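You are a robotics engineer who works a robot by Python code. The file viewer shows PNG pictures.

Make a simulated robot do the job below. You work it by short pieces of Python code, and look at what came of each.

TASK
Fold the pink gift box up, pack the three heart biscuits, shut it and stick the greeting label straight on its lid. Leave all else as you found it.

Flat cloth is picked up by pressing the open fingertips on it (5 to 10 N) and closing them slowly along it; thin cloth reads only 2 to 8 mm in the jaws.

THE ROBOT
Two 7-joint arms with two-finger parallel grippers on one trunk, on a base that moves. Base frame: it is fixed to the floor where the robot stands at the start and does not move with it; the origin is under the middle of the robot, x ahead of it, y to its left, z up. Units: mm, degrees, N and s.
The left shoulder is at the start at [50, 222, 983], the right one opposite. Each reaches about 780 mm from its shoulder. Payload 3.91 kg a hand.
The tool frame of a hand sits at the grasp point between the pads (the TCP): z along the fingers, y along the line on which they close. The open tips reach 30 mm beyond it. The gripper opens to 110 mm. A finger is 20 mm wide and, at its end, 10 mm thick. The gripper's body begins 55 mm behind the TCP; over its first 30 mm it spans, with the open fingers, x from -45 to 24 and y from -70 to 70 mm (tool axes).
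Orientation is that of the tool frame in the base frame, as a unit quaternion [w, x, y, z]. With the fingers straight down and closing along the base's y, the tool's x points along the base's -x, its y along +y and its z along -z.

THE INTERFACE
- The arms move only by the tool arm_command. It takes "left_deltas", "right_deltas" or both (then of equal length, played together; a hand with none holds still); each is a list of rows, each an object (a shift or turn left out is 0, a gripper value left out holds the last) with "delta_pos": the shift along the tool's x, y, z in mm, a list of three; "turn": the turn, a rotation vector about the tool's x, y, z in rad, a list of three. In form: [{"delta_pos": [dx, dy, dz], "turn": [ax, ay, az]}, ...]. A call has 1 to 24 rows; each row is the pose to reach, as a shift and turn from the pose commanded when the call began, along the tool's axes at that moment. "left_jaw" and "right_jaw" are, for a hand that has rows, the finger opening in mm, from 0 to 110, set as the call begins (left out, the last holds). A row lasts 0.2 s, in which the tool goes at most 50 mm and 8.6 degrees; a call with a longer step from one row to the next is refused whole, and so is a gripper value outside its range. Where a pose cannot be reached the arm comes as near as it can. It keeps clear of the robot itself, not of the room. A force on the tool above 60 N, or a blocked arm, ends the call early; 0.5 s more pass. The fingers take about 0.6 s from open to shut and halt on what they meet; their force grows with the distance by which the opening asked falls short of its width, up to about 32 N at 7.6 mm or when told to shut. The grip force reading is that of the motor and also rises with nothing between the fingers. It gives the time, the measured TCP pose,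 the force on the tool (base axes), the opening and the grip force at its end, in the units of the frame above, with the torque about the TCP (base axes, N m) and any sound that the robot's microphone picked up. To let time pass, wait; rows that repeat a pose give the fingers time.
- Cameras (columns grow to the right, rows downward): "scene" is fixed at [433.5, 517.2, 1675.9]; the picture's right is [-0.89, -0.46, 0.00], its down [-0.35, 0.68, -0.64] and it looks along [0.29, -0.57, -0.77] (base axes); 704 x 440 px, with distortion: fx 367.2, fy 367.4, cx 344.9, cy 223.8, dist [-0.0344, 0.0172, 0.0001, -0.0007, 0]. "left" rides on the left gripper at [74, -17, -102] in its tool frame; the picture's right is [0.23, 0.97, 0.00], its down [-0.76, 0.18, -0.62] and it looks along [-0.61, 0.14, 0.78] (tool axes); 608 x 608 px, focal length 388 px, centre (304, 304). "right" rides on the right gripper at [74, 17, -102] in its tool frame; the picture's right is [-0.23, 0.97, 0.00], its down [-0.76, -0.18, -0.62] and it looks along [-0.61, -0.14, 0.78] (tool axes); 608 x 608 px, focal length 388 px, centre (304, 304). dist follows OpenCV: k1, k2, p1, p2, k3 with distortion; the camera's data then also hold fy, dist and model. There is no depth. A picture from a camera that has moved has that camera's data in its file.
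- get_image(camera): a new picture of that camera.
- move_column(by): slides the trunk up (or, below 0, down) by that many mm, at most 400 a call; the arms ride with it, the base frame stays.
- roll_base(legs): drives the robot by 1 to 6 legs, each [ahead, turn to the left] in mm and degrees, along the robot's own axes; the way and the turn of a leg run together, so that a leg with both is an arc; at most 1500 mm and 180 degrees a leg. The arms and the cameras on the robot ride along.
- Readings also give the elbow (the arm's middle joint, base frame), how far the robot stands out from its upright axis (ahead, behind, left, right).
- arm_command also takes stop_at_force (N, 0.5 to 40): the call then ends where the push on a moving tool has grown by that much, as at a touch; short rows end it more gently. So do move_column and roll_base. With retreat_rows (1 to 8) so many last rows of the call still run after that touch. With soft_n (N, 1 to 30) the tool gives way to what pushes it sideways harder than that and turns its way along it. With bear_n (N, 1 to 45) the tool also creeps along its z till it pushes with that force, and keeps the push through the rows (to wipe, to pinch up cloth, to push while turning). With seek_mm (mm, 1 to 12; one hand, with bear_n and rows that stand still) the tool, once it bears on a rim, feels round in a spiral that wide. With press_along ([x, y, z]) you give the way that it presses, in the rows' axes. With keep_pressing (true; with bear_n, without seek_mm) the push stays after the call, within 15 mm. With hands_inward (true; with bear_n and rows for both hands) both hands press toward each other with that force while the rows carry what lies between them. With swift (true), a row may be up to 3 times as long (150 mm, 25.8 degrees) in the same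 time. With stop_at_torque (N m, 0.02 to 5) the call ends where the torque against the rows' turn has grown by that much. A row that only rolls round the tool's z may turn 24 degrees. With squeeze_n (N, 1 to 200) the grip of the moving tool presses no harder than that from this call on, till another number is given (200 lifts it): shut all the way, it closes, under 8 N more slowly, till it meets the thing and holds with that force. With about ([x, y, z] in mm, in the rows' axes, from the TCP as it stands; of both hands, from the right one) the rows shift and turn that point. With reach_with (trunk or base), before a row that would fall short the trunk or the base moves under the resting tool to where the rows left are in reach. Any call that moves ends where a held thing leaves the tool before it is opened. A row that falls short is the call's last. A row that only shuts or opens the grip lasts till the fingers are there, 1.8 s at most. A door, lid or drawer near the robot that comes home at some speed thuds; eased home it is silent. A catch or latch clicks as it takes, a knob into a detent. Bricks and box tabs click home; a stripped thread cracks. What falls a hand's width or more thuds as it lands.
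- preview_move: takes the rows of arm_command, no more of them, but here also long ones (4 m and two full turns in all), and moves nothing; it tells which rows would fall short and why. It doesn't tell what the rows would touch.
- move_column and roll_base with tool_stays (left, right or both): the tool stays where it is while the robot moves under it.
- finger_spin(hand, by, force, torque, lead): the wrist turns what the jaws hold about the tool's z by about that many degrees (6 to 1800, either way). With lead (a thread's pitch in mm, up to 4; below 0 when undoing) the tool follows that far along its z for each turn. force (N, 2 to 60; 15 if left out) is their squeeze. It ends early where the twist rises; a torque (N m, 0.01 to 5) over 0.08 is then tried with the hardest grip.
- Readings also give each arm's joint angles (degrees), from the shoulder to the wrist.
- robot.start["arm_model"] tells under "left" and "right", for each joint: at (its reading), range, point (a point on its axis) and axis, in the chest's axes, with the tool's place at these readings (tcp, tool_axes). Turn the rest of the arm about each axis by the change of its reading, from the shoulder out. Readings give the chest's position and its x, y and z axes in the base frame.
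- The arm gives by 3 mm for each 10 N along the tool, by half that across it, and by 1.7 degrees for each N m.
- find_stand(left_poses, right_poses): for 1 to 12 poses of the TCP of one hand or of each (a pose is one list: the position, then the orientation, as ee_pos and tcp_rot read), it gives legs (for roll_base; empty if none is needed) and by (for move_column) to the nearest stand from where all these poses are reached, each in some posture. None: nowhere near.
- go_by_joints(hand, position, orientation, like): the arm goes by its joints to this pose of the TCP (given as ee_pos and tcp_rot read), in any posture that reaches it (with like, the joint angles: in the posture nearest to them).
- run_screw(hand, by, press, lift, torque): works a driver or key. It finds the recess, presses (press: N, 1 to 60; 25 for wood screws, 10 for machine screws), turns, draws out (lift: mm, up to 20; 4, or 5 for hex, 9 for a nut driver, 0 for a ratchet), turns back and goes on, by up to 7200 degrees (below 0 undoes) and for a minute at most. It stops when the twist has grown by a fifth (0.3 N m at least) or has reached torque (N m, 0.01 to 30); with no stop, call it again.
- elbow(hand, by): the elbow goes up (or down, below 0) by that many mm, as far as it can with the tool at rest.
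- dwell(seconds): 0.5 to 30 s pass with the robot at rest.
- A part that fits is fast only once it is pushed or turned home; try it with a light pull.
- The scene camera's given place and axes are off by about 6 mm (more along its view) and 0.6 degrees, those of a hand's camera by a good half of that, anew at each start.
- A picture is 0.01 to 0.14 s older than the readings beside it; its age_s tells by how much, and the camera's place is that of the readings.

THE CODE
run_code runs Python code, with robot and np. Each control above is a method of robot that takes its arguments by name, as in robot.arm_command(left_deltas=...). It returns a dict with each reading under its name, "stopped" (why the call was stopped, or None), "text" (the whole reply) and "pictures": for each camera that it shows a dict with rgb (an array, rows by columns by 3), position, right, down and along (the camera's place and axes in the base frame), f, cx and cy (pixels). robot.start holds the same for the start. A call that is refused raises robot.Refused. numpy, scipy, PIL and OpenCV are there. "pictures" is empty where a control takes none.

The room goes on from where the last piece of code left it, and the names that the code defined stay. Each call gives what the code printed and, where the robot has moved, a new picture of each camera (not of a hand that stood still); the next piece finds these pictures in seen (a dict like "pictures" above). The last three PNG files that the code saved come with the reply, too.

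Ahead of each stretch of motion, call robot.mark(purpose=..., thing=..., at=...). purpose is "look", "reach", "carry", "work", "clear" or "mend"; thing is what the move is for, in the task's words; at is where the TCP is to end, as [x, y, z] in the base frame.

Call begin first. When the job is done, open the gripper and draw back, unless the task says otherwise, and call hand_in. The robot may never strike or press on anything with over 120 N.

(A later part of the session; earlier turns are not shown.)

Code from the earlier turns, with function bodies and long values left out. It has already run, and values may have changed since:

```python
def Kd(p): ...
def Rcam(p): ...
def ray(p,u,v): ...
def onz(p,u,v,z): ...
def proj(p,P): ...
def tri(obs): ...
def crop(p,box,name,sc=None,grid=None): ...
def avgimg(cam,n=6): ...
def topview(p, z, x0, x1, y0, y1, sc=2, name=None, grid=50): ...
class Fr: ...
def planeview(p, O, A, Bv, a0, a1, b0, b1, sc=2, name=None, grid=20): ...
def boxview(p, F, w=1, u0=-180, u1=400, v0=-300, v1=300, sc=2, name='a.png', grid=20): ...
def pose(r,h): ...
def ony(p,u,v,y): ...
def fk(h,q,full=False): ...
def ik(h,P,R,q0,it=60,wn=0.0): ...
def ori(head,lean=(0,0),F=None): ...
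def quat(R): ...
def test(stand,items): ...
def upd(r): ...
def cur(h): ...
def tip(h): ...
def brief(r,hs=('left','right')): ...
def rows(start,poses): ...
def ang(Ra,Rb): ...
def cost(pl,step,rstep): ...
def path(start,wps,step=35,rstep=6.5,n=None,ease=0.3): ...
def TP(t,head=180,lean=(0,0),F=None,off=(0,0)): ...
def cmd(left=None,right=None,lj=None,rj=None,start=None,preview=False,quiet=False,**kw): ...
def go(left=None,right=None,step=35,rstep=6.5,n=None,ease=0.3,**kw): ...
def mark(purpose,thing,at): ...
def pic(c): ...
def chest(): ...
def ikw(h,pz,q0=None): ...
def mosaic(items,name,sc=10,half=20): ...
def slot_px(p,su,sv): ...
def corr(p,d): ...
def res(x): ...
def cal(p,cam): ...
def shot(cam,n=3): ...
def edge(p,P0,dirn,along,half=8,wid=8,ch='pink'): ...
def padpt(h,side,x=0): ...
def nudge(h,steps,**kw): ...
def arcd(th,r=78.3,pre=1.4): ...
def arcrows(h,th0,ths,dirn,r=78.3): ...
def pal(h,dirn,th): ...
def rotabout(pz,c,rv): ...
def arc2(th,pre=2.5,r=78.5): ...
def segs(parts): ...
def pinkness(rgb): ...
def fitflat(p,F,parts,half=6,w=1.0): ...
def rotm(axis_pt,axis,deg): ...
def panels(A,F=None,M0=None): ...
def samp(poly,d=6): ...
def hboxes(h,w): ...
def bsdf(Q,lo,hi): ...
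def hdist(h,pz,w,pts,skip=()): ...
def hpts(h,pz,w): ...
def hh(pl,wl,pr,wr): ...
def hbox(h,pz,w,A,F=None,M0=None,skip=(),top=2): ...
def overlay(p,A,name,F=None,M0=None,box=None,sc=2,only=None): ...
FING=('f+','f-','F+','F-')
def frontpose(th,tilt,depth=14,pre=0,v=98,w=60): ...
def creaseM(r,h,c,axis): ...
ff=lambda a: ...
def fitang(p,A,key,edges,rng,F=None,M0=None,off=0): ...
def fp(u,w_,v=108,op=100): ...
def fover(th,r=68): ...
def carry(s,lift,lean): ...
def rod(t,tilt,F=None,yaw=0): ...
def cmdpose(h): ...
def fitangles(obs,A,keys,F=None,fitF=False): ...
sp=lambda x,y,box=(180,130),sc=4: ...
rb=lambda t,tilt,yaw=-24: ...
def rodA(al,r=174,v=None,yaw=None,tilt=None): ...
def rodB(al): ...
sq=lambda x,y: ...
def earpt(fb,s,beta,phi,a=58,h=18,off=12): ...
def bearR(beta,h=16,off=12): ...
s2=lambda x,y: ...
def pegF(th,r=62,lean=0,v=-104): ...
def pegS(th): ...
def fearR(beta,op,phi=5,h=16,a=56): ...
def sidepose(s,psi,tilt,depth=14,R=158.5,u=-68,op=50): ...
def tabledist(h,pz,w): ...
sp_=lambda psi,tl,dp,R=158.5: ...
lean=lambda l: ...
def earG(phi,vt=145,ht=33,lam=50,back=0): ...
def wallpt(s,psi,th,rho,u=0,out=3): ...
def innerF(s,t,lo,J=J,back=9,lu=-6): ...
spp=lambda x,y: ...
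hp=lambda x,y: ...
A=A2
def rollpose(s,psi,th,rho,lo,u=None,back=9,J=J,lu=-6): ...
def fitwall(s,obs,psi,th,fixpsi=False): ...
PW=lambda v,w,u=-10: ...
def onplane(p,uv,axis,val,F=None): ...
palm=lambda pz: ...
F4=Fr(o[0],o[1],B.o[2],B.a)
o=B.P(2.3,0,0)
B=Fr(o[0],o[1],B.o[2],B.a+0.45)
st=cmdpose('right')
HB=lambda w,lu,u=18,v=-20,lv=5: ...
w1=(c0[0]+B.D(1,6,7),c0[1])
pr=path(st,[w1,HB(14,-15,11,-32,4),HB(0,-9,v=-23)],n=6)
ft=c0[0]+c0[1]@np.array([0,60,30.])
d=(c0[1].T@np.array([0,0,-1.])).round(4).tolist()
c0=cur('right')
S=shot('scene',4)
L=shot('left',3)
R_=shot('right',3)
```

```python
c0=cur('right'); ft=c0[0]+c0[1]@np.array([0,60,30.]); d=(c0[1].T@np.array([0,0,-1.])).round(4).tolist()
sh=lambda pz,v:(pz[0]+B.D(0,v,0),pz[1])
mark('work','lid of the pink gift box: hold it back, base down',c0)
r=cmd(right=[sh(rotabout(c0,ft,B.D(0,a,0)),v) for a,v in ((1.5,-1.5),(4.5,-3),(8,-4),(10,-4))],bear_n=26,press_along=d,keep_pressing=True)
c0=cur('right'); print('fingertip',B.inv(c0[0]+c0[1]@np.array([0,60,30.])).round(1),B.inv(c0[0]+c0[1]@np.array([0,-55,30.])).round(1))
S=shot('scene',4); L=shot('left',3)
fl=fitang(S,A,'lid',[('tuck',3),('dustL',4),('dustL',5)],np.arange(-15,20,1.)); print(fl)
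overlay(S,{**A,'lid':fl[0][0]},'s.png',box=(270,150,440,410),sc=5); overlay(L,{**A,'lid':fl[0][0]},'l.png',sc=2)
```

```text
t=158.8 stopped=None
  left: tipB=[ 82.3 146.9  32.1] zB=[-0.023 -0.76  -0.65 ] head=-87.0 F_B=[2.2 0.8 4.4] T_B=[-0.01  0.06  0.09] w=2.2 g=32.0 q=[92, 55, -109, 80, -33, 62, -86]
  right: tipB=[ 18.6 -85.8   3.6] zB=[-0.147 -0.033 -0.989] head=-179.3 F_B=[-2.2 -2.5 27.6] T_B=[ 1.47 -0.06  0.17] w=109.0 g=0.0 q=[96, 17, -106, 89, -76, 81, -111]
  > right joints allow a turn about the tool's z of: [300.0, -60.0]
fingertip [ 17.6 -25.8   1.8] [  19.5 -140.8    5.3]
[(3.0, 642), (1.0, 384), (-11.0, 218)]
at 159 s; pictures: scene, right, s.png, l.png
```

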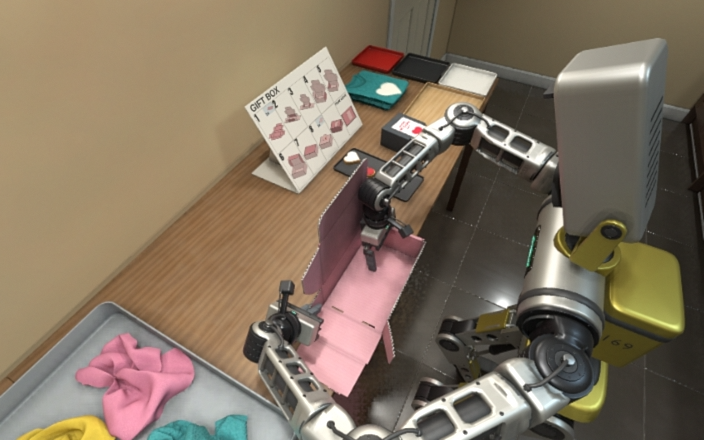

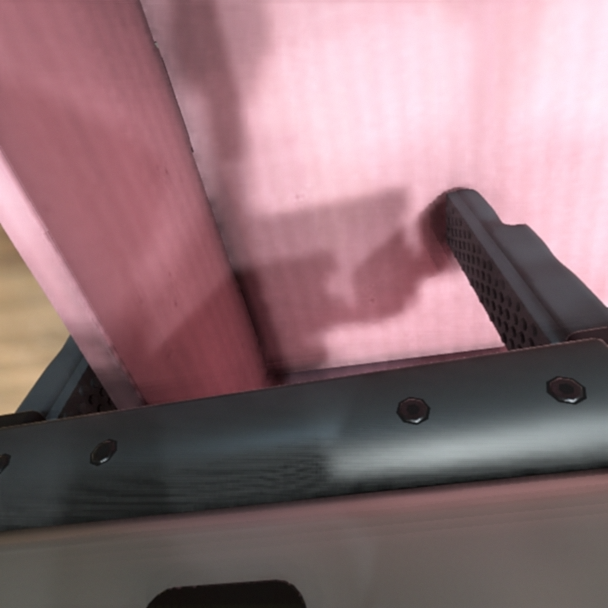

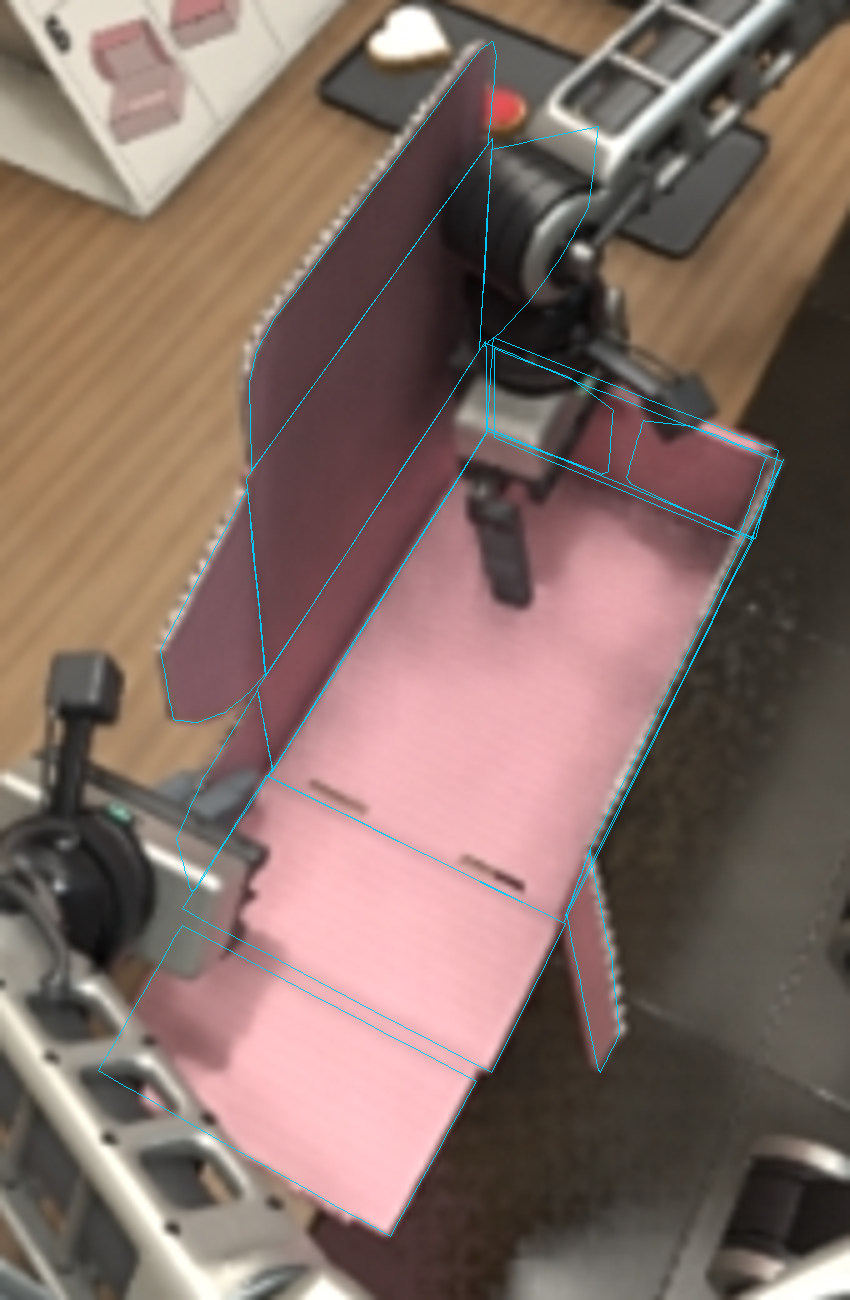

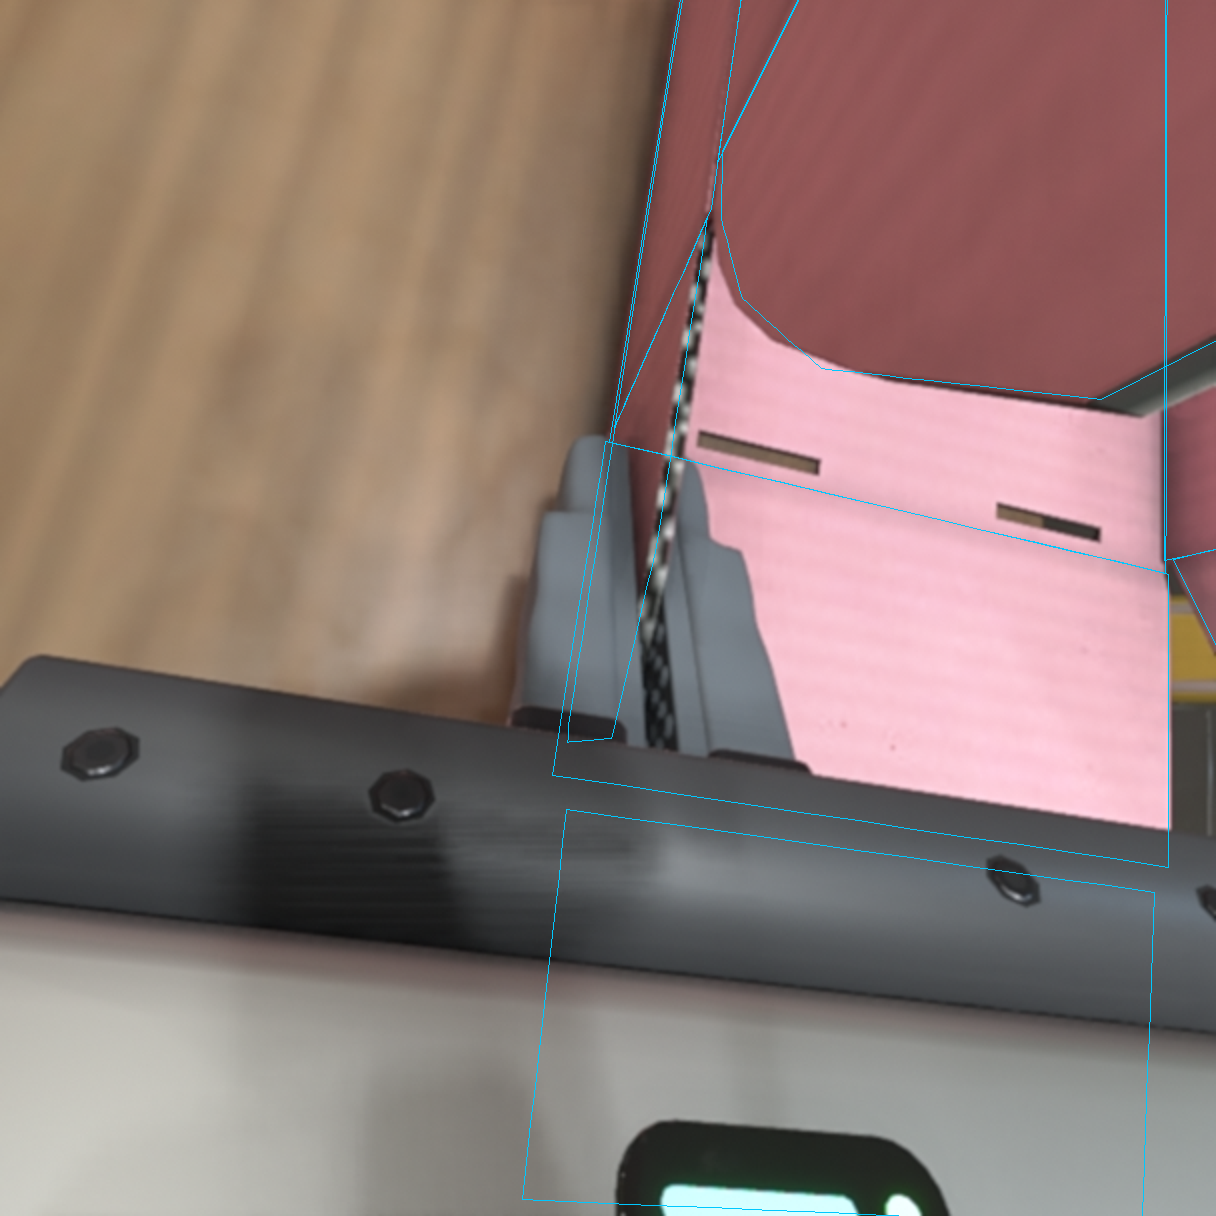

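```python
A.update(lid=3)
JE=50
def earF(fb,beta,rho,lam=62,h=21,lu=0,push=0,uc=81.5,J=JE):
    """left hand from +v, heading 270; the outer finger's tip (upper edge) on the ear's outer face. fb=+1 back ear, -1 front ear"""
    b=np.radians(beta); c=np.array([fb*(uc-rho*np.sin(b)+(1.5-push)*np.cos(b)),120+rho*np.cos(b)+(1.5-push)*np.sin(b),h+10*np.sin(np.radians(lam))])
    y=J/2+np.interp(beta,[75,105,160],[0.5,7,9.5])
    return TP(c,270,(lu,lam),off=(10,-fb*y))
c0=cur('left')
Wb=[earF(1,0,24,53,29,uc=82.5),earF(1,22,30,57,25),earF(1,50,35,60,23),earF(1,80,37,62,21),earF(1,110,38,62,21),earF(1,140,38,62,21,-3),earF(1,162,38,62,21,-7),earF(1,177,38,62,21,-9)]
bs=[0,22,50,80,110,140,162,174]
q=None
for b_,pz in zip(bs,Wb):
    q,e1,e2=ikw('left',pz,q)
    print(b_,B.inv(pz[0]+30*pz[1][:,2]).round(0),hbox('left',pz,JE,{**A,'beL':b_},skip=('f-',),top=4),tabledist('left',pz,JE),hh(pz,JE,cur('right'),110)[0],q.round(0),round(e1,1))
Wf=[earF(-1,-60,55,62,21,uc=81),earF(-1,-20,38,62,21,uc=81),earF(-1,20,36,uc=81),earF(-1,50,36,uc=81),earF(-1,80,37,uc=81),earF(-1,110,38,uc=81),earF(-1,140,38,lu=3,uc=81),earF(-1,162,38,lu=7,uc=81),earF(-1,177,38,lu=9,uc=81)]
for b_,pz in zip([-36,-10,20,50,80,110,140,162,174],Wf):
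    q,e1,e2=ikw('left',pz,q)
    print(b_,B.inv(pz[0]+30*pz[1][:,2]).round(0),hbox('left',pz,JE,{**A,'beL':84,'feL':b_},skip=('f+',),top=4),tabledist('left',pz,JE),hh(pz,JE,cur('right'),110)[0],q.round(0),round(e1,1))
topview(S,912,480,900,330,620,sc=2,name='t.png');
```

```text
0 [ 59. 150.  29.] beL/F-:0.6 dustL/cam:2.8 sideL/f+:21.0 base/f+:38.6 22.4 157.4 [ 77.  62. -90.  87. -41.  63. -85.] 0.0
22 [ 46. 154.  25.] beL/F-:10.2 sideL/f+:16.6 dustL/cam:17.1 inL/blk:32.4 18.0 162.1 [ 67.  64. -81.  88. -41.  64. -87.] 0.0
50 [ 30. 149.  23.] sideL/f+:14.3 beL/f+:18.2 inL/blk:23.3 dustL/cam:26.2 15.7 157.8 [ 61.  65. -75.  91. -40.  63. -89.] 0.0
80 [ 19. 133.  21.] sideL/f+:12.2 beL/f+:13.1 inL/blk:16.7 base/f+:18.4 13.6 142.1 [ 56.  66. -71.  94. -40.  61. -88.] 0.0
110 [ 13. 113.  21.] base/f+:12.2 sideL/f+:13.4 inL/blk:16.7 beL/F-:23.6 13.6 122.3 [ 53.  65. -69.  98. -43.  58. -85.] 0.0
140 [23. 96. 20.] base/f+:9.3 inL/blk:14.1 beL/F-:14.4 sideL/body:16.7 10.7 105.5 [ 51.  63. -67.  99. -47.  54. -83.] 0.0
162 [35. 87. 18.] base/f+:5.4 beL/F-:6.9 back/F-:7.9 sideL/body:10.5 6.7 95.2 [ 49.  61. -64.  99. -50.  51. -83.] 0.0
174 [45. 84. 17.] beL/F-:-0.8 back/F-:-0.7 base/f+:4.2 sideL/body:7.5 4.8 91.6 [ 48.  60. -62.  99. -52.  50. -83.] 0.0
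-36 [-104.  151.   21.] feL/F+:2.1 sideL/f-:12.2 inL/blk:17.6 front/f-:26.4 22.6 179.4 [ 31.  88. -58. 118. -34.  52. -98.] 0.0
-10 [-70. 160.  21.] feL/F+:-1.0 sideL/f-:12.2 inL/blk:18.8 base/f-:42.0 13.6 175.6 [ 32.  82. -55. 111. -37.  58. -94.] 0.0
20 [-45. 159.  21.] feL/F+:8.7 sideL/f-:12.2 inL/blk:18.4 beL/f-:31.1 13.6 169.7 [ 34.  77. -53. 106. -40.  61. -91.] 0.0
50 [-29. 149.  21.] sideL/f-:12.2 beL/f-:16.5 inL/blk:16.7 feL/f-:19.6 13.6 158.4 [ 36.  73. -53. 104. -43.  62. -87.] 0.0
80 [-18. 133.  21.] beL/f-:0.4 sideL/f-:12.2 feL/f-:13.8 inL/blk:16.7 13.6 141.9 [ 38.  69. -53. 103. -46.  61. -84.] 0.0
110 [-13. 113.  21.] beL/f-:-3.7 base/f-:12.2 sideL/f-:13.4 inL/blk:16.7 13.6 122.3 [ 39.  66. -54. 104. -49.  59. -81.] 0.0
140 [-22.  96.  20.] beL/F-:-7.2 base/f-:9.3 inL/blk:14.2 feL/F+:15.4 10.7 104.3 [ 40.  65. -55. 105. -51.  59. -77.] 0.0
162 [-34.  87.  18.] beL/F-:-4.6 base/f-:5.3 feL/F+:8.1 front/F+:8.9 6.7 95.3 [ 41.  64. -57. 105. -50.  61. -75.] 0.0
174 [-44.  84.  17.] feL/F+:0.2 front/F+:0.3 beL/F-:3.0 base/f-:4.1 4.8 93.8 [ 41.  64. -57. 106. -50.  62. -74.] 0.0
at 159 s; pictures: t.png
```

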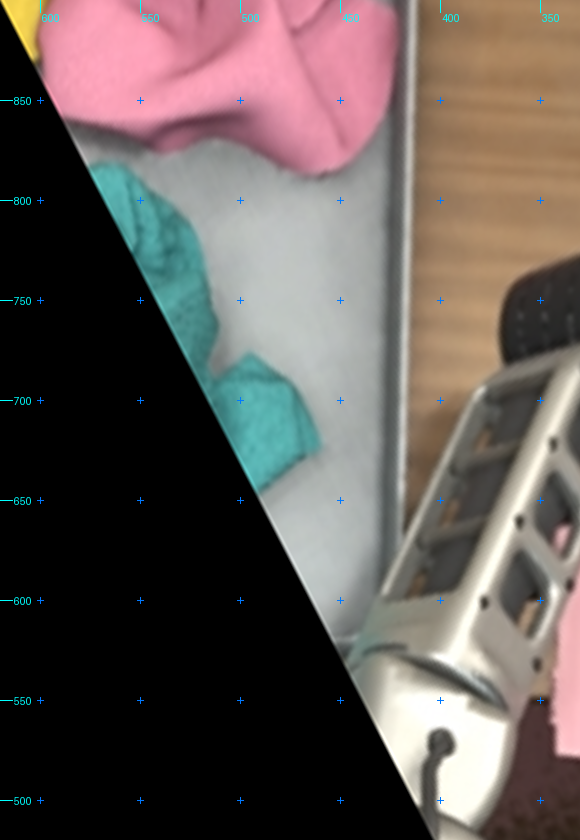

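```python
c0=cur('left')
w0=TP((79,158,26),270,(0,59))
Wb=[w0,earF(1,2,33,61,24),earF(1,25,34,62,23),earF(1,50,36,62,23),earF(1,80,37,62,23),earF(1,110,38,62,23),earF(1,140,38,62,24,-3),earF(1,162,38,62,25,-7),earF(1,177,38,62,25,-9,push=2.5)]
pa=path(c0,Wb,n=16,ease=0.25)
e=Wb[-1]; ret=[(e[0]+B.D(-6,22,3),e[1]),TP((28,150,28),270,(-3,62)),TP((10,178,34),270,(0,60))]
pb=path(e,ret,n=5)
pl=pa+[e]+pb
q=None
for pz in pl:
    q,e1,e2=ikw('left',pz,q)
    print(B.inv(pz[0]+30*pz[1][:,2]).round(0),hbox('left',pz,JE,{**A,'beL':176},top=4),tabledist('left',pz,JE),q.round(0),round(e1,1))
print(hbox('left',c0,3,A,skip=FING,top=2))
cmd(left=pl,preview=True);
```

```text
[ 82. 150.  31.] dustL/cam:1.7 sideL/f+:23.8 back/f+:33.7 beL/f+:33.7 23.1 [ 79.  56. -91.  80. -42.  67. -83.] 0.0
[ 82. 153.  29.] dustL/cam:5.4 sideL/f+:22.0 back/f+:36.2 beL/f+:36.2 21.8 [ 72.  57. -83.  79. -44.  69. -83.] 0.0
[ 81. 155.  28.] dustL/cam:12.9 sideL/f+:20.4 back/f+:38.7 beL/f+:38.7 20.7 [ 68.  57. -78.  78. -45.  70. -84.] 0.0
[ 80. 157.  27.] sideL/f+:18.8 dustL/cam:20.2 inL/blk:35.0 back/f-:39.9 19.6 [ 65.  57. -74.  77. -44.  70. -86.] 0.0
[ 79. 158.  26.] sideL/f+:17.3 dustL/cam:26.7 inL/blk:29.1 back/f-:39.8 18.7 [ 62.  57. -72.  77. -43.  71. -88.] 0.0
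[ 65. 158.  25.] sideL/f+:15.9 inL/blk:25.1 dustL/cam:29.9 back/f-:34.4 17.3 [ 59.  59. -70.  80. -42.  70. -89.] 0.0
[ 49. 157.  23.] sideL/f+:14.5 inL/blk:20.9 dustL/cam:32.0 back/f-:32.4 15.9 [ 56.  62. -68.  84. -42.  69. -89.] 0.0
[ 35. 153.  23.] sideL/f+:14.2 inL/blk:18.8 back/f-:30.3 beL/f-:30.3 15.6 [ 53.  64. -66.  88. -42.  67. -89.] 0.0
[ 24. 142.  23.] sideL/f+:14.2 inL/blk:18.7 base/f+:27.5 back/f-:28.5 15.6 [ 51.  65. -65.  92. -43.  64. -87.] 0.0
[ 17. 129.  23.] sideL/f+:14.2 base/f+:17.4 inL/blk:18.7 back/f-:29.3 15.6 [ 50.  65. -63.  95. -44.  62. -85.] 0.0
[ 13. 115.  23.] base/f+:14.2 sideL/f+:14.6 inL/blk:18.8 beL/f-:32.0 15.6 [ 49.  64. -63.  98. -46.  60. -83.] 0.0
[ 17. 103.  23.] base/f+:13.3 inL/blk:18.0 sideL/f+:19.5 dustL/body:23.2 14.6 [ 48.  63. -62.  99. -48.  58. -81.] 0.0
[24. 94. 22.] base/f+:11.9 dustL/body:16.7 inL/blk:16.9 back/F-:17.9 13.3 [ 47.  62. -61.  99. -50.  56. -81.] 0.0
[30. 89. 22.] base/f+:10.5 back/F-:12.4 beL/F-:12.5 dustL/body:13.2 11.8 [ 46.  61. -60. 100. -52.  54. -80.] 0.0
[37. 86. 21.] back/F-:6.0 beL/F-:6.1 base/f+:8.9 dustL/body:11.2 10.3 [ 46.  60. -59. 100. -53.  52. -80.] 0.0
[47. 84. 21.] beL/f-:-3.0 back/F-:-2.5 base/f+:7.7 dustL/body:10.6 8.8 [ 45.  59. -58.  98. -54.  52. -80.] 0.0
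[47. 84. 21.] beL/f-:-3.0 back/F-:-2.5 base/f+:7.7 dustL/body:10.6 8.8 [ 45.  58. -57.  98. -55.  52. -80.] 0.0
[43. 99. 23.] beL/f-:1.2 back/f-:2.5 base/f+:9.8 sideL/body:13.3 10.9 [ 43.  60. -55.  98. -53.  54. -82.] 0.0
[ 37. 120.  25.] back/f-:9.5 beL/f-:9.5 base/f+:12.7 sideL/f+:12.7 14.1 [ 43.  62. -54.  97. -51.  58. -84.] 0.0
[ 30. 146.  27.] sideL/f+:16.9 inL/blk:21.7 back/f-:27.9 beL/f-:27.9 18.2 [ 43.  64. -53.  94. -47.  64. -86.] 0.0
[ 20. 165.  31.] sideL/f+:21.2 inL/body:31.2 back/f-:48.8 beL/f-:48.8 22.6 [ 44.  67. -54.  93. -46.  68. -86.] 0.0
[ 10. 178.  34.] sideL/f+:25.4 inL/f+:34.8 dustL/cam:61.7 base/f-:64.2 26.7 [ 45.  69. -55.  93. -45.  70. -86.] 0.0
dustL/cam:2.4 beL/body:30.9
every row is in reach
at 159 s; pictures: scene
```

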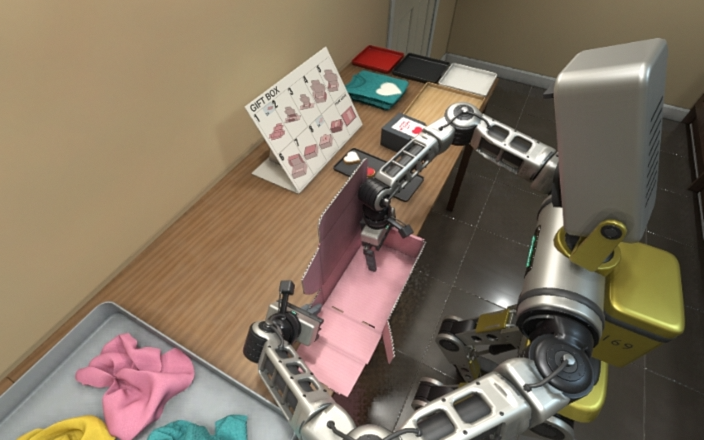

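```python
mark('work','back-left ear of the pink gift box: fold in',Wb[-1])
r=cmd(left=pl,lj=JE)
S=shot('scene',4); L=shot('left',3)
fl=fitang(L,A,'beL',[('beL',4),('beL',3),('beL',2)],np.arange(40,130,1.)); print(fl)
overlay(S,{**A,'beL':fl[0][0]},'s.png',box=(270,150,440,410),sc=5); overlay(L,{**A,'beL':fl[0][0]},'l.png',sc=2)
```

```text
t=164.6 stopped=None
  left: tipB=[  9.7 177.9  30.6] zB=[-0.004 -0.866 -0.5  ] head=-90.2 F_B=[ 0.2  0.5 -0.3] T_B=[ 0.02  0.02 -0.01] w=49.6 g=0.1 q=[84, 71, -105, 93, -27, 62, -98]
  right: tipB=[ 18.7 -85.8   3.5] zB=[-0.147 -0.032 -0.989] head=-179.5 F_B=[-1.3 -3.5 28. ] T_B=[ 1.46 -0.07  0.08] w=109.0 g=0.0 q=[97, 17, -106, 90, -76, 81, -111]
  > left joints allow a turn about the tool's z of: [80.0, -280.0]
[(102.0, 238), (68.0, 183), (88.0, 168)]
at 165 s; pictures: scene, left, s.png, l.png
```

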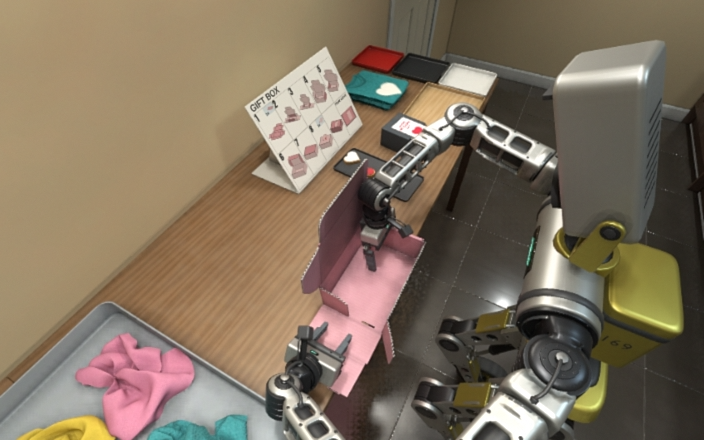

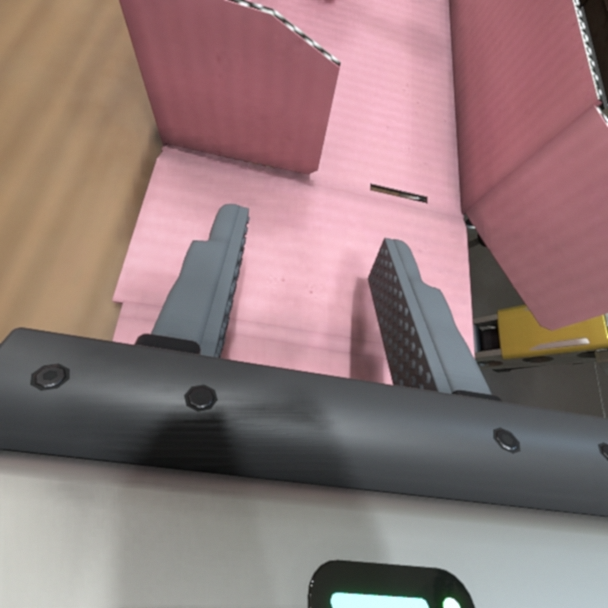

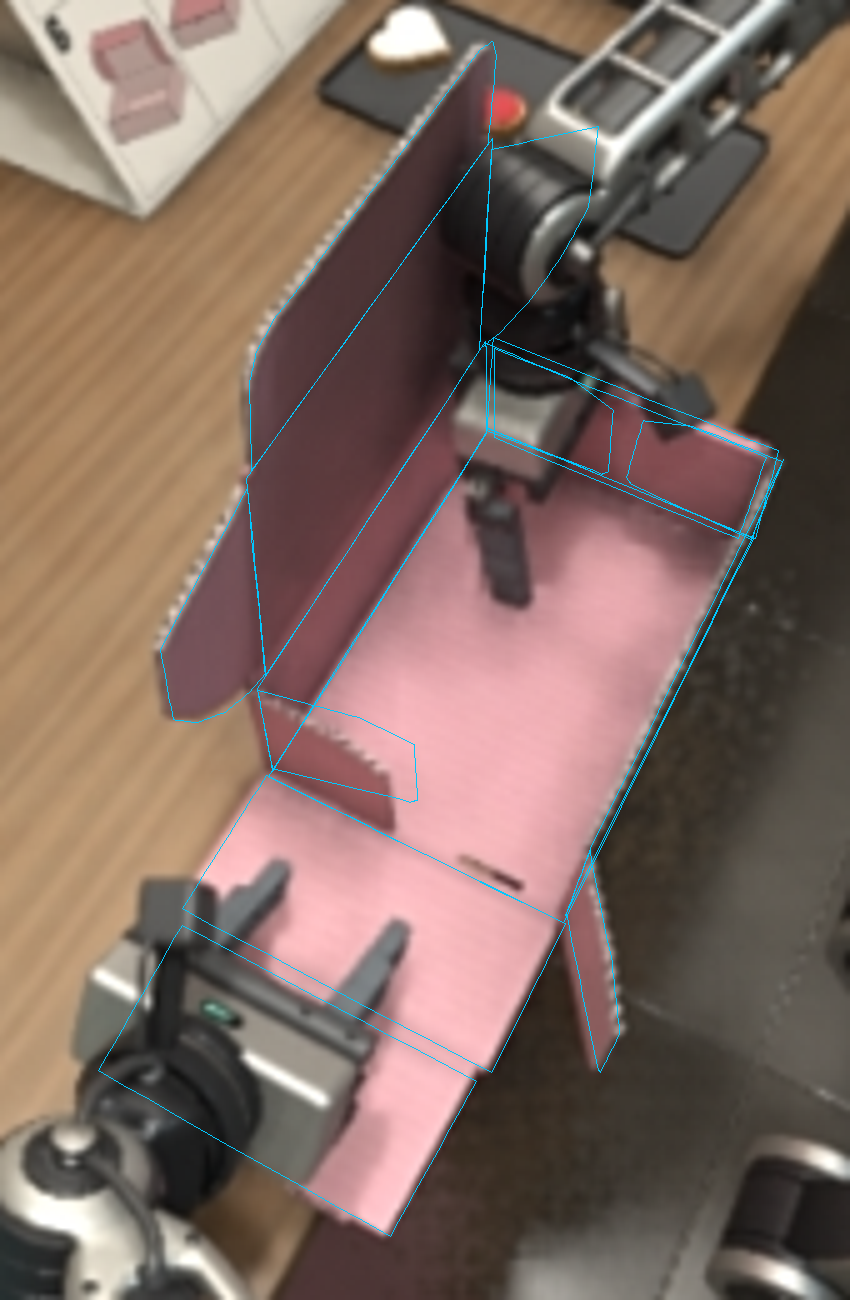

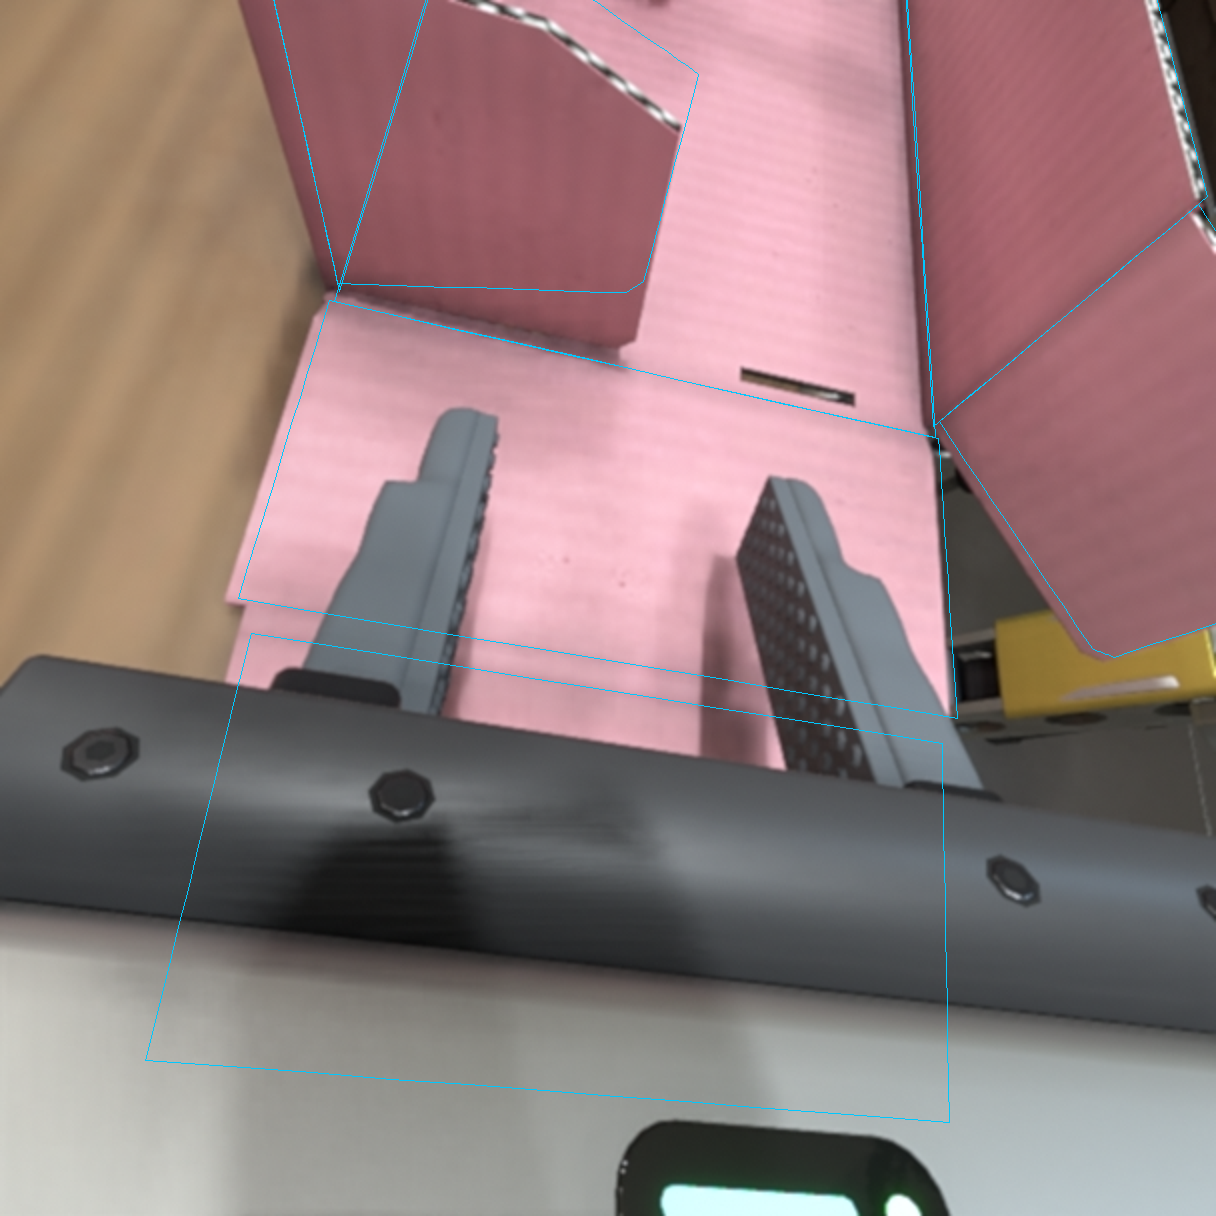

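```python
o=B.P(1.5,0,0); B=Fr(o[0],o[1],B.o[2],B.a); A.update(beL=88)
def earC(beta,rho,lam=62,h=23,lu=0,push=0,uc=81.8):
    b=np.radians(beta); c=np.array([-(uc-rho*np.sin(b)+(1.5-push)*np.cos(b)),120+rho*np.cos(b)+(1.5-push)*np.sin(b),h+10*np.sin(np.radians(lam))])
    return TP(c,270,(lu,lam),off=(10,np.interp(beta,[20,70,110,160],[-9.5,-6,6,9.5])))
c0=cur('left')
Wf=[TP((-55,198,34),270,(0,60)),TP((-118,206,32),270,(0,60)),TP((-148,192,27),270,(0,61)),TP((-143,168,24),270,(0,62)),TP((-114,175,23),270,(0,62)),TP((-93,177,23),270,(0,62)),
    earC(30,49),earC(60,42),earC(90,38),earC(120,38),earC(145,38,h=24,lu=3),earC(163,38,h=25,lu=7),earC(177,38,h=25,lu=9,push=2.5)]
pl=path(c0,Wf,n=21,ease=0.2); pl=pl+[pl[-1]]
q=None
for pz in pl:
    q,e1,e2=ikw('left',pz,q)
    print(B.inv(pz[0]+30*pz[1][:,2]).round(0),hbox('left',pz,0,A,top=4),tabledist('left',pz,0),q.round(0),round(e1,1))
cmd(left=pl,preview=True);
```

```text
[ -5. 183.  32.] sideL/f-:23.2 inL/f+:30.2 beL/f-:55.8 base/f-:67.8 24.6 [ 70.  74. -88.  95. -33.  64. -94.] 0.0
[-19. 188.  33.] sideL/f-:24.2 inL/f+:28.6 beL/f-:63.0 base/f-:72.7 25.6 [ 63.  77. -80.  98. -35.  65. -94.] 0.0
[-34. 193.  34.] sideL/f-:25.0 inL/f+:27.1 feL/f+:70.9 beL/f-:72.5 26.3 [ 57.  80. -75. 101. -35.  65. -94.] 0.0
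[-50. 197.  34.] sideL/f-:25.3 inL/f+:26.2 feL/f+:60.6 front/f+:75.4 26.7 [ 53.  83. -71. 104. -35.  64. -95.] 0.0
[-67. 200.  34.] sideL/f+:25.5 inL/f+:25.5 feL/f+:48.8 front/f+:75.4 30.3 [ 48.  86. -68. 107. -34.  64. -97.] 0.0
[-85. 203.  33.] inL/f-:24.8 sideL/f-:25.6 feL/f+:35.6 front/f-:78.4 38.4 [ 44.  89. -67. 110. -32.  63. -99.] 0.0
[-105.  206.   33.] feL/f+:23.3 sideL/f-:29.1 inL/f-:30.2 front/f-:81.6 37.6 [  41.   93.  -66.  113.  -30.   61. -103.] 0.0
[-125.  205.   31.] feL/f+:19.6 inL/body:38.7 sideL/f-:41.9 front/f-:86.5 38.3 [  39.   97.  -67.  116.  -28.   59. -106.] 0.0
[-147.  195.   28.] feL/f-:14.5 inL/body:31.1 sideL/f-:58.7 front/f-:88.9 46.6 [  38.  100.  -70.  120.  -26.   56. -110.] 0.0
[-145.  174.   25.] feL/f-:9.2 inL/body:25.5 sideL/f-:56.8 front/f-:72.5 42.7 [  37.   98.  -70.  123.  -28.   53. -108.] 0.0
[-133.  171.   23.] feL/f-:-3.1 inL/body:23.6 sideL/f-:44.4 front/f-:61.6 32.4 [  36.   95.  -67.  121.  -28.   53. -106.] 0.0
[-109.  176.   23.] feL/f+:1.0 sideL/f-:23.0 inL/body:23.2 front/f-:53.8 24.6 [  36.   91.  -64.  116.  -30.   56. -103.] 0.0
[-88. 177.  23.] sideL/f-:14.2 feL/f+:17.4 inL/body:23.2 front/f-:51.9 24.6 [ 35.  87. -60. 112. -33.  58. -99.] 0.0
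[-69. 169.  23.] sideL/f+:14.2 inL/body:23.2 feL/f+:28.3 front/f+:44.2 20.2 [ 36.  82. -57. 109. -36.  59. -95.] 0.0
[-57. 154.  23.] sideL/f+:14.2 inL/blk:18.9 feL/f+:29.4 front/f+:33.1 16.1 [ 36.  79. -56. 109. -39.  59. -91.] 0.0
[-48. 138.  23.] sideL/f+:14.2 inL/blk:18.7 base/f+:23.5 front/f+:27.1 15.6 [ 37.  75. -55. 109. -43.  58. -87.] 0.0
[-43. 121.  23.] sideL/f+:14.2 base/f+:14.4 inL/blk:18.7 feL/body:22.3 15.6 [ 37.  73. -55. 110. -46.  57. -83.] 0.0
[-42. 105.  23.] feL/body:12.8 base/f-:14.2 inL/blk:18.6 sideL/f-:19.0 15.5 [ 38.  70. -55. 110. -48.  55. -80.] 0.0
[-52.  93.  24.] feL/body:3.3 base/f-:14.4 front/F+:15.7 inL/blk:18.1 15.8 [ 39.  69. -55. 112. -49.  57. -76.] 0.0
[-58.  89.  24.] feL/body:0.6 front/F+:9.6 base/f-:14.4 inL/blk:17.1 16.8 [ 39.  68. -56. 111. -49.  59. -75.] 0.0
[-72.  86.  24.] feL/body:-4.8 front/F+:-2.4 base/f-:13.8 sideL/body:14.5 15.8 [ 39.  69. -56. 113. -49.  59. -74.] 0.0
[-72.  86.  24.] feL/body:-4.8 front/F+:-2.4 base/f-:13.8 sideL/body:14.5 15.8 [ 39.  69. -56. 113. -49.  59. -74.] 0.0
every row is in reach
at 165 s; pictures: scene
```

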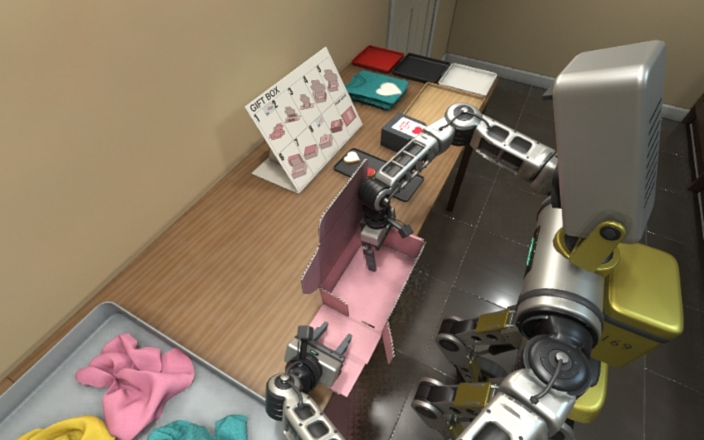

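```python
mark('work','front-left ear of the pink gift box: fold in',Wf[-1])
r=cmd(left=pl[:-1],lj=0)
S=shot('scene',4); L=shot('left',3)
overlay(L,{**A,'feL':176},'l.png',sc=2)
```

```text
t=169.3 stopped=None
  left: tipB=[-68.9  85.9  26.7] zB=[-0.113 -0.879 -0.462] head=-81.5 F_B=[8.2 0.1 1.1] T_B=[ 0.03 -0.13  0.17] w=0.0 g=24.4 q=[84, 71, -109, 113, -30, 48, -89]
  right: tipB=[ 16.9 -85.8   3.5] zB=[-0.147 -0.033 -0.989] head=-179.1 F_B=[-3.7 -3.  28.9] T_B=[1.49 0.01 0.21] w=109.0 g=0.1 q=[96, 17, -106, 90, -76, 81, -111]
  > left joints allow a turn about the tool's z of: [90.0, -280.0]
at 169 s; pictures: scene, left, l.png
```

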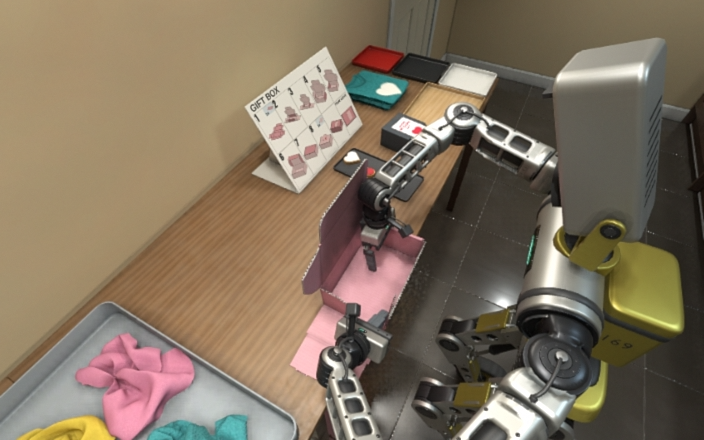

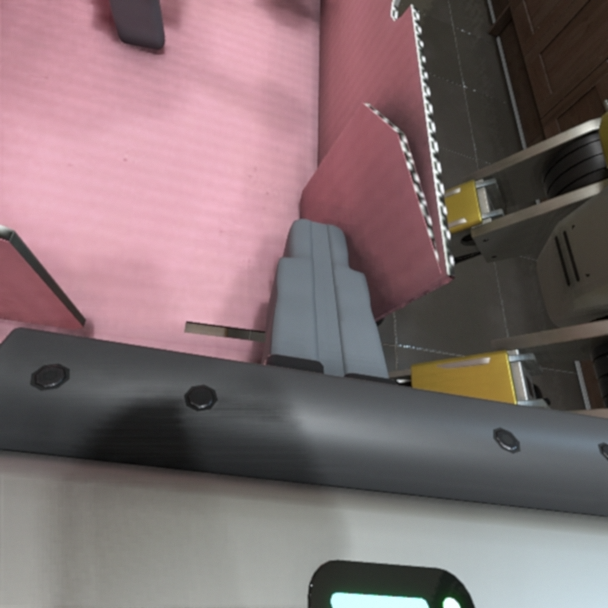

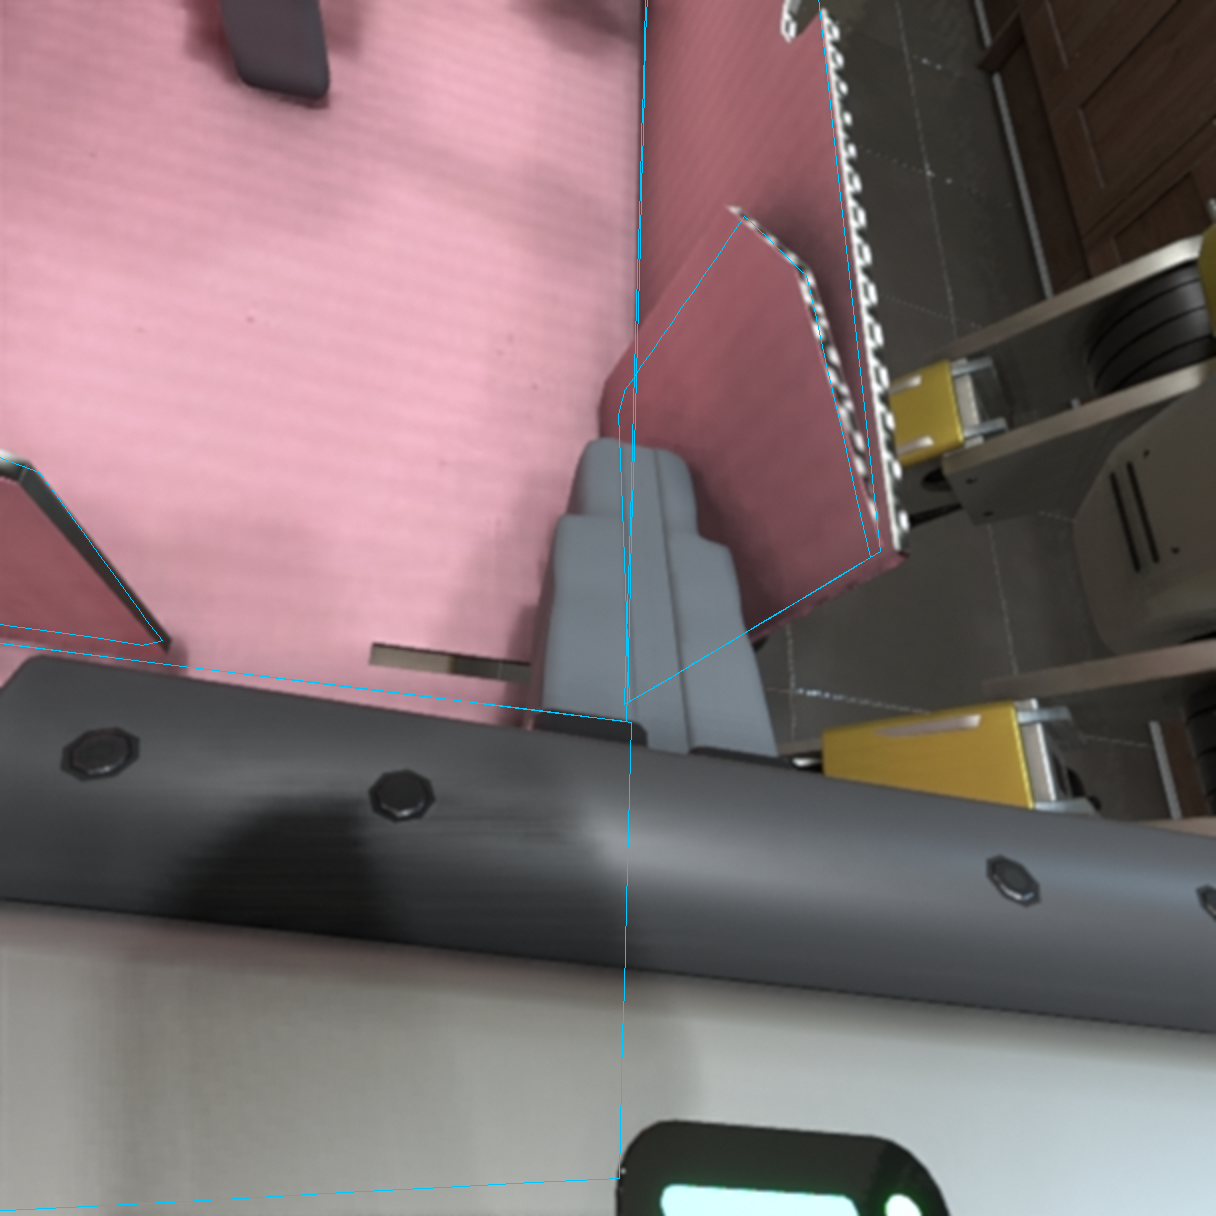

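```python
A.update(feL=86)
def traydist(h,pz,w):
    Q=hpts(h,pz,w); lo=np.array([574,414,850.]); hi=np.array([1000,800,914.]); return round(float(bsdf(Q,lo,hi).min()),1)
def liftL(psi,tilt=25,depth=15,R=160.4,u=-68,lu=-12,J=0):
    t=np.radians(psi); c=np.array([u,123.5+R*np.cos(t)+1.5*np.sin(t),R*np.sin(t)-1.5*np.cos(t)])
    Rm=ori(180,(lu,tilt),B); return (B.P(c)-Rm@np.array([0,-(J/2+10),30-depth]),Rm)
st=cmdpose('left'); c0=cur('left')
W=[(c0[0]+B.D(10,18,2),c0[1]),TP((-45,150,34),270,(3,60)),TP((-58,215,55),245,(-5,45)),TP((-68,285,48),200,(-11,29)),liftL(0,R=176,depth=-8),liftL(0,R=170,depth=15)]
pl=path(st,W,step=35,rstep=7,ease=0.25); print(len(pl))
q=None
for pz in pl:
    q,e1,e2=ikw('left',pz,q)
    print(B.inv(pz[0]+30*pz[1][:,2]).round(0),hbox('left',pz,0,A,top=3),'table',tabledist('left',pz,0),'tray',traydist('left',pz,0),q.round(0),round(e1,1))
cmd(left=pl,start={'left':st},preview=True);
```

```text
18
[-58. 107.  29.] feL/f-:-4.9 front/f+:13.0 base/f-:19.3 table 21.2 tray 48.9 [ 68.  73. -90. 109. -35.  56. -85.] 0.0
[-48. 136.  32.] feL/f-:7.3 sideL/f-:22.6 front/f+:27.4 table 23.9 tray 44.1 [ 62.  75. -81. 107. -37.  59. -86.] 0.0
[-45. 157.  35.] sideL/f-:26.7 feL/f-:27.9 inL/blk:38.1 table 28.0 tray 35.2 [ 58.  78. -75. 107. -39.  61. -88.] 0.0
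[-47. 172.  40.] sideL/f+:31.2 inL/f+:42.6 feL/f-:42.9 table 33.4 tray 29.0 [ 55.  80. -70. 108. -42.  63. -91.] 0.0
[-50. 186.  46.] sideL/f+:36.9 inL/f+:39.9 feL/f-:56.2 table 40.3 tray 35.3 [ 54.  83. -67. 109. -45.  64. -95.] 0.0
[-54. 199.  52.] inL/f+:42.4 sideL/f+:42.7 feL/f-:68.3 table 47.2 tray 41.8 [ 53.  86. -64. 112. -48.  64. -99.] 0.0
[-58. 212.  55.] inL/f+:45.4 sideL/f+:49.1 feL/f-:80.4 table 50.7 tray 44.2 [  51.   89.  -61.  114.  -50.   63. -104.] 0.0
[-60. 225.  54.] inL/f+:44.6 sideL/f+:55.5 feL/f-:93.1 table 50.5 tray 41.2 [  50.   91.  -60.  115.  -52.   63. -111.] 0.0
[-63. 238.  53.] inL/f+:43.9 sideL/f+:62.8 feL/f-:105.1 table 50.2 tray 42.0 [  50.   92.  -59.  115.  -54.   64. -118.] 0.0
[-65. 249.  52.] inL/f+:43.4 sideL/f+:69.0 feL/f-:116.6 table 49.9 tray 46.8 [  50.   94.  -59.  116.  -56.   64. -125.] 0.0
[-67. 260.  51.] inL/f+:43.1 sideL/f-:74.8 feL/f-:127.6 table 49.5 tray 42.5 [  53.   95.  -61.  117.  -58.   64. -132.] 0.0
[-68. 271.  50.] inL/f+:43.0 sideL/f-:80.2 feL/f-:138.0 table 49.1 tray 40.5 [  58.   97.  -66.  118.  -61.   64. -139.] 0.0
[-68. 281.  48.] inL/f+:43.5 sideL/f-:86.1 dustL/body:144.5 table 48.6 tray 38.7 [  67.   98.  -74.  118.  -64.   64. -145.] 0.0
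[-68. 290.  46.] inL/f+:42.3 sideL/f-:91.9 dustL/body:150.2 table 46.4 tray 34.6 [  78.   98.  -85.  118.  -66.   65. -151.] 0.0
[-69. 301.  34.] inL/f+:36.2 sideL/f-:95.6 dustL/body:156.9 table 36.4 tray 24.9 [  89.   99.  -97.  117.  -69.   66. -158.] 0.0
[-69. 309.  18.] inL/f-:25.8 sideL/f-:98.7 dustL/body:163.4 table 24.0 tray 13.6 [  97.   99. -106.  116.  -72.   65. -165.] 0.0
[-69. 312.   1.] inL/f-:19.3 sideL/f-:100.5 front/body:166.4 table 16.9 tray 7.0 [  99.   99. -111.  116.  -74.   62. -171.] 0.0
[-65. 296. -19.] inL/f-:8.9 sideL/f-:86.4 feL/body:148.3 table 12.2 tray 2.6 [  87.   96. -105.  117.  -75.   56. -169.] 0.0
every row is in reach
at 169 s; pictures: scene
```

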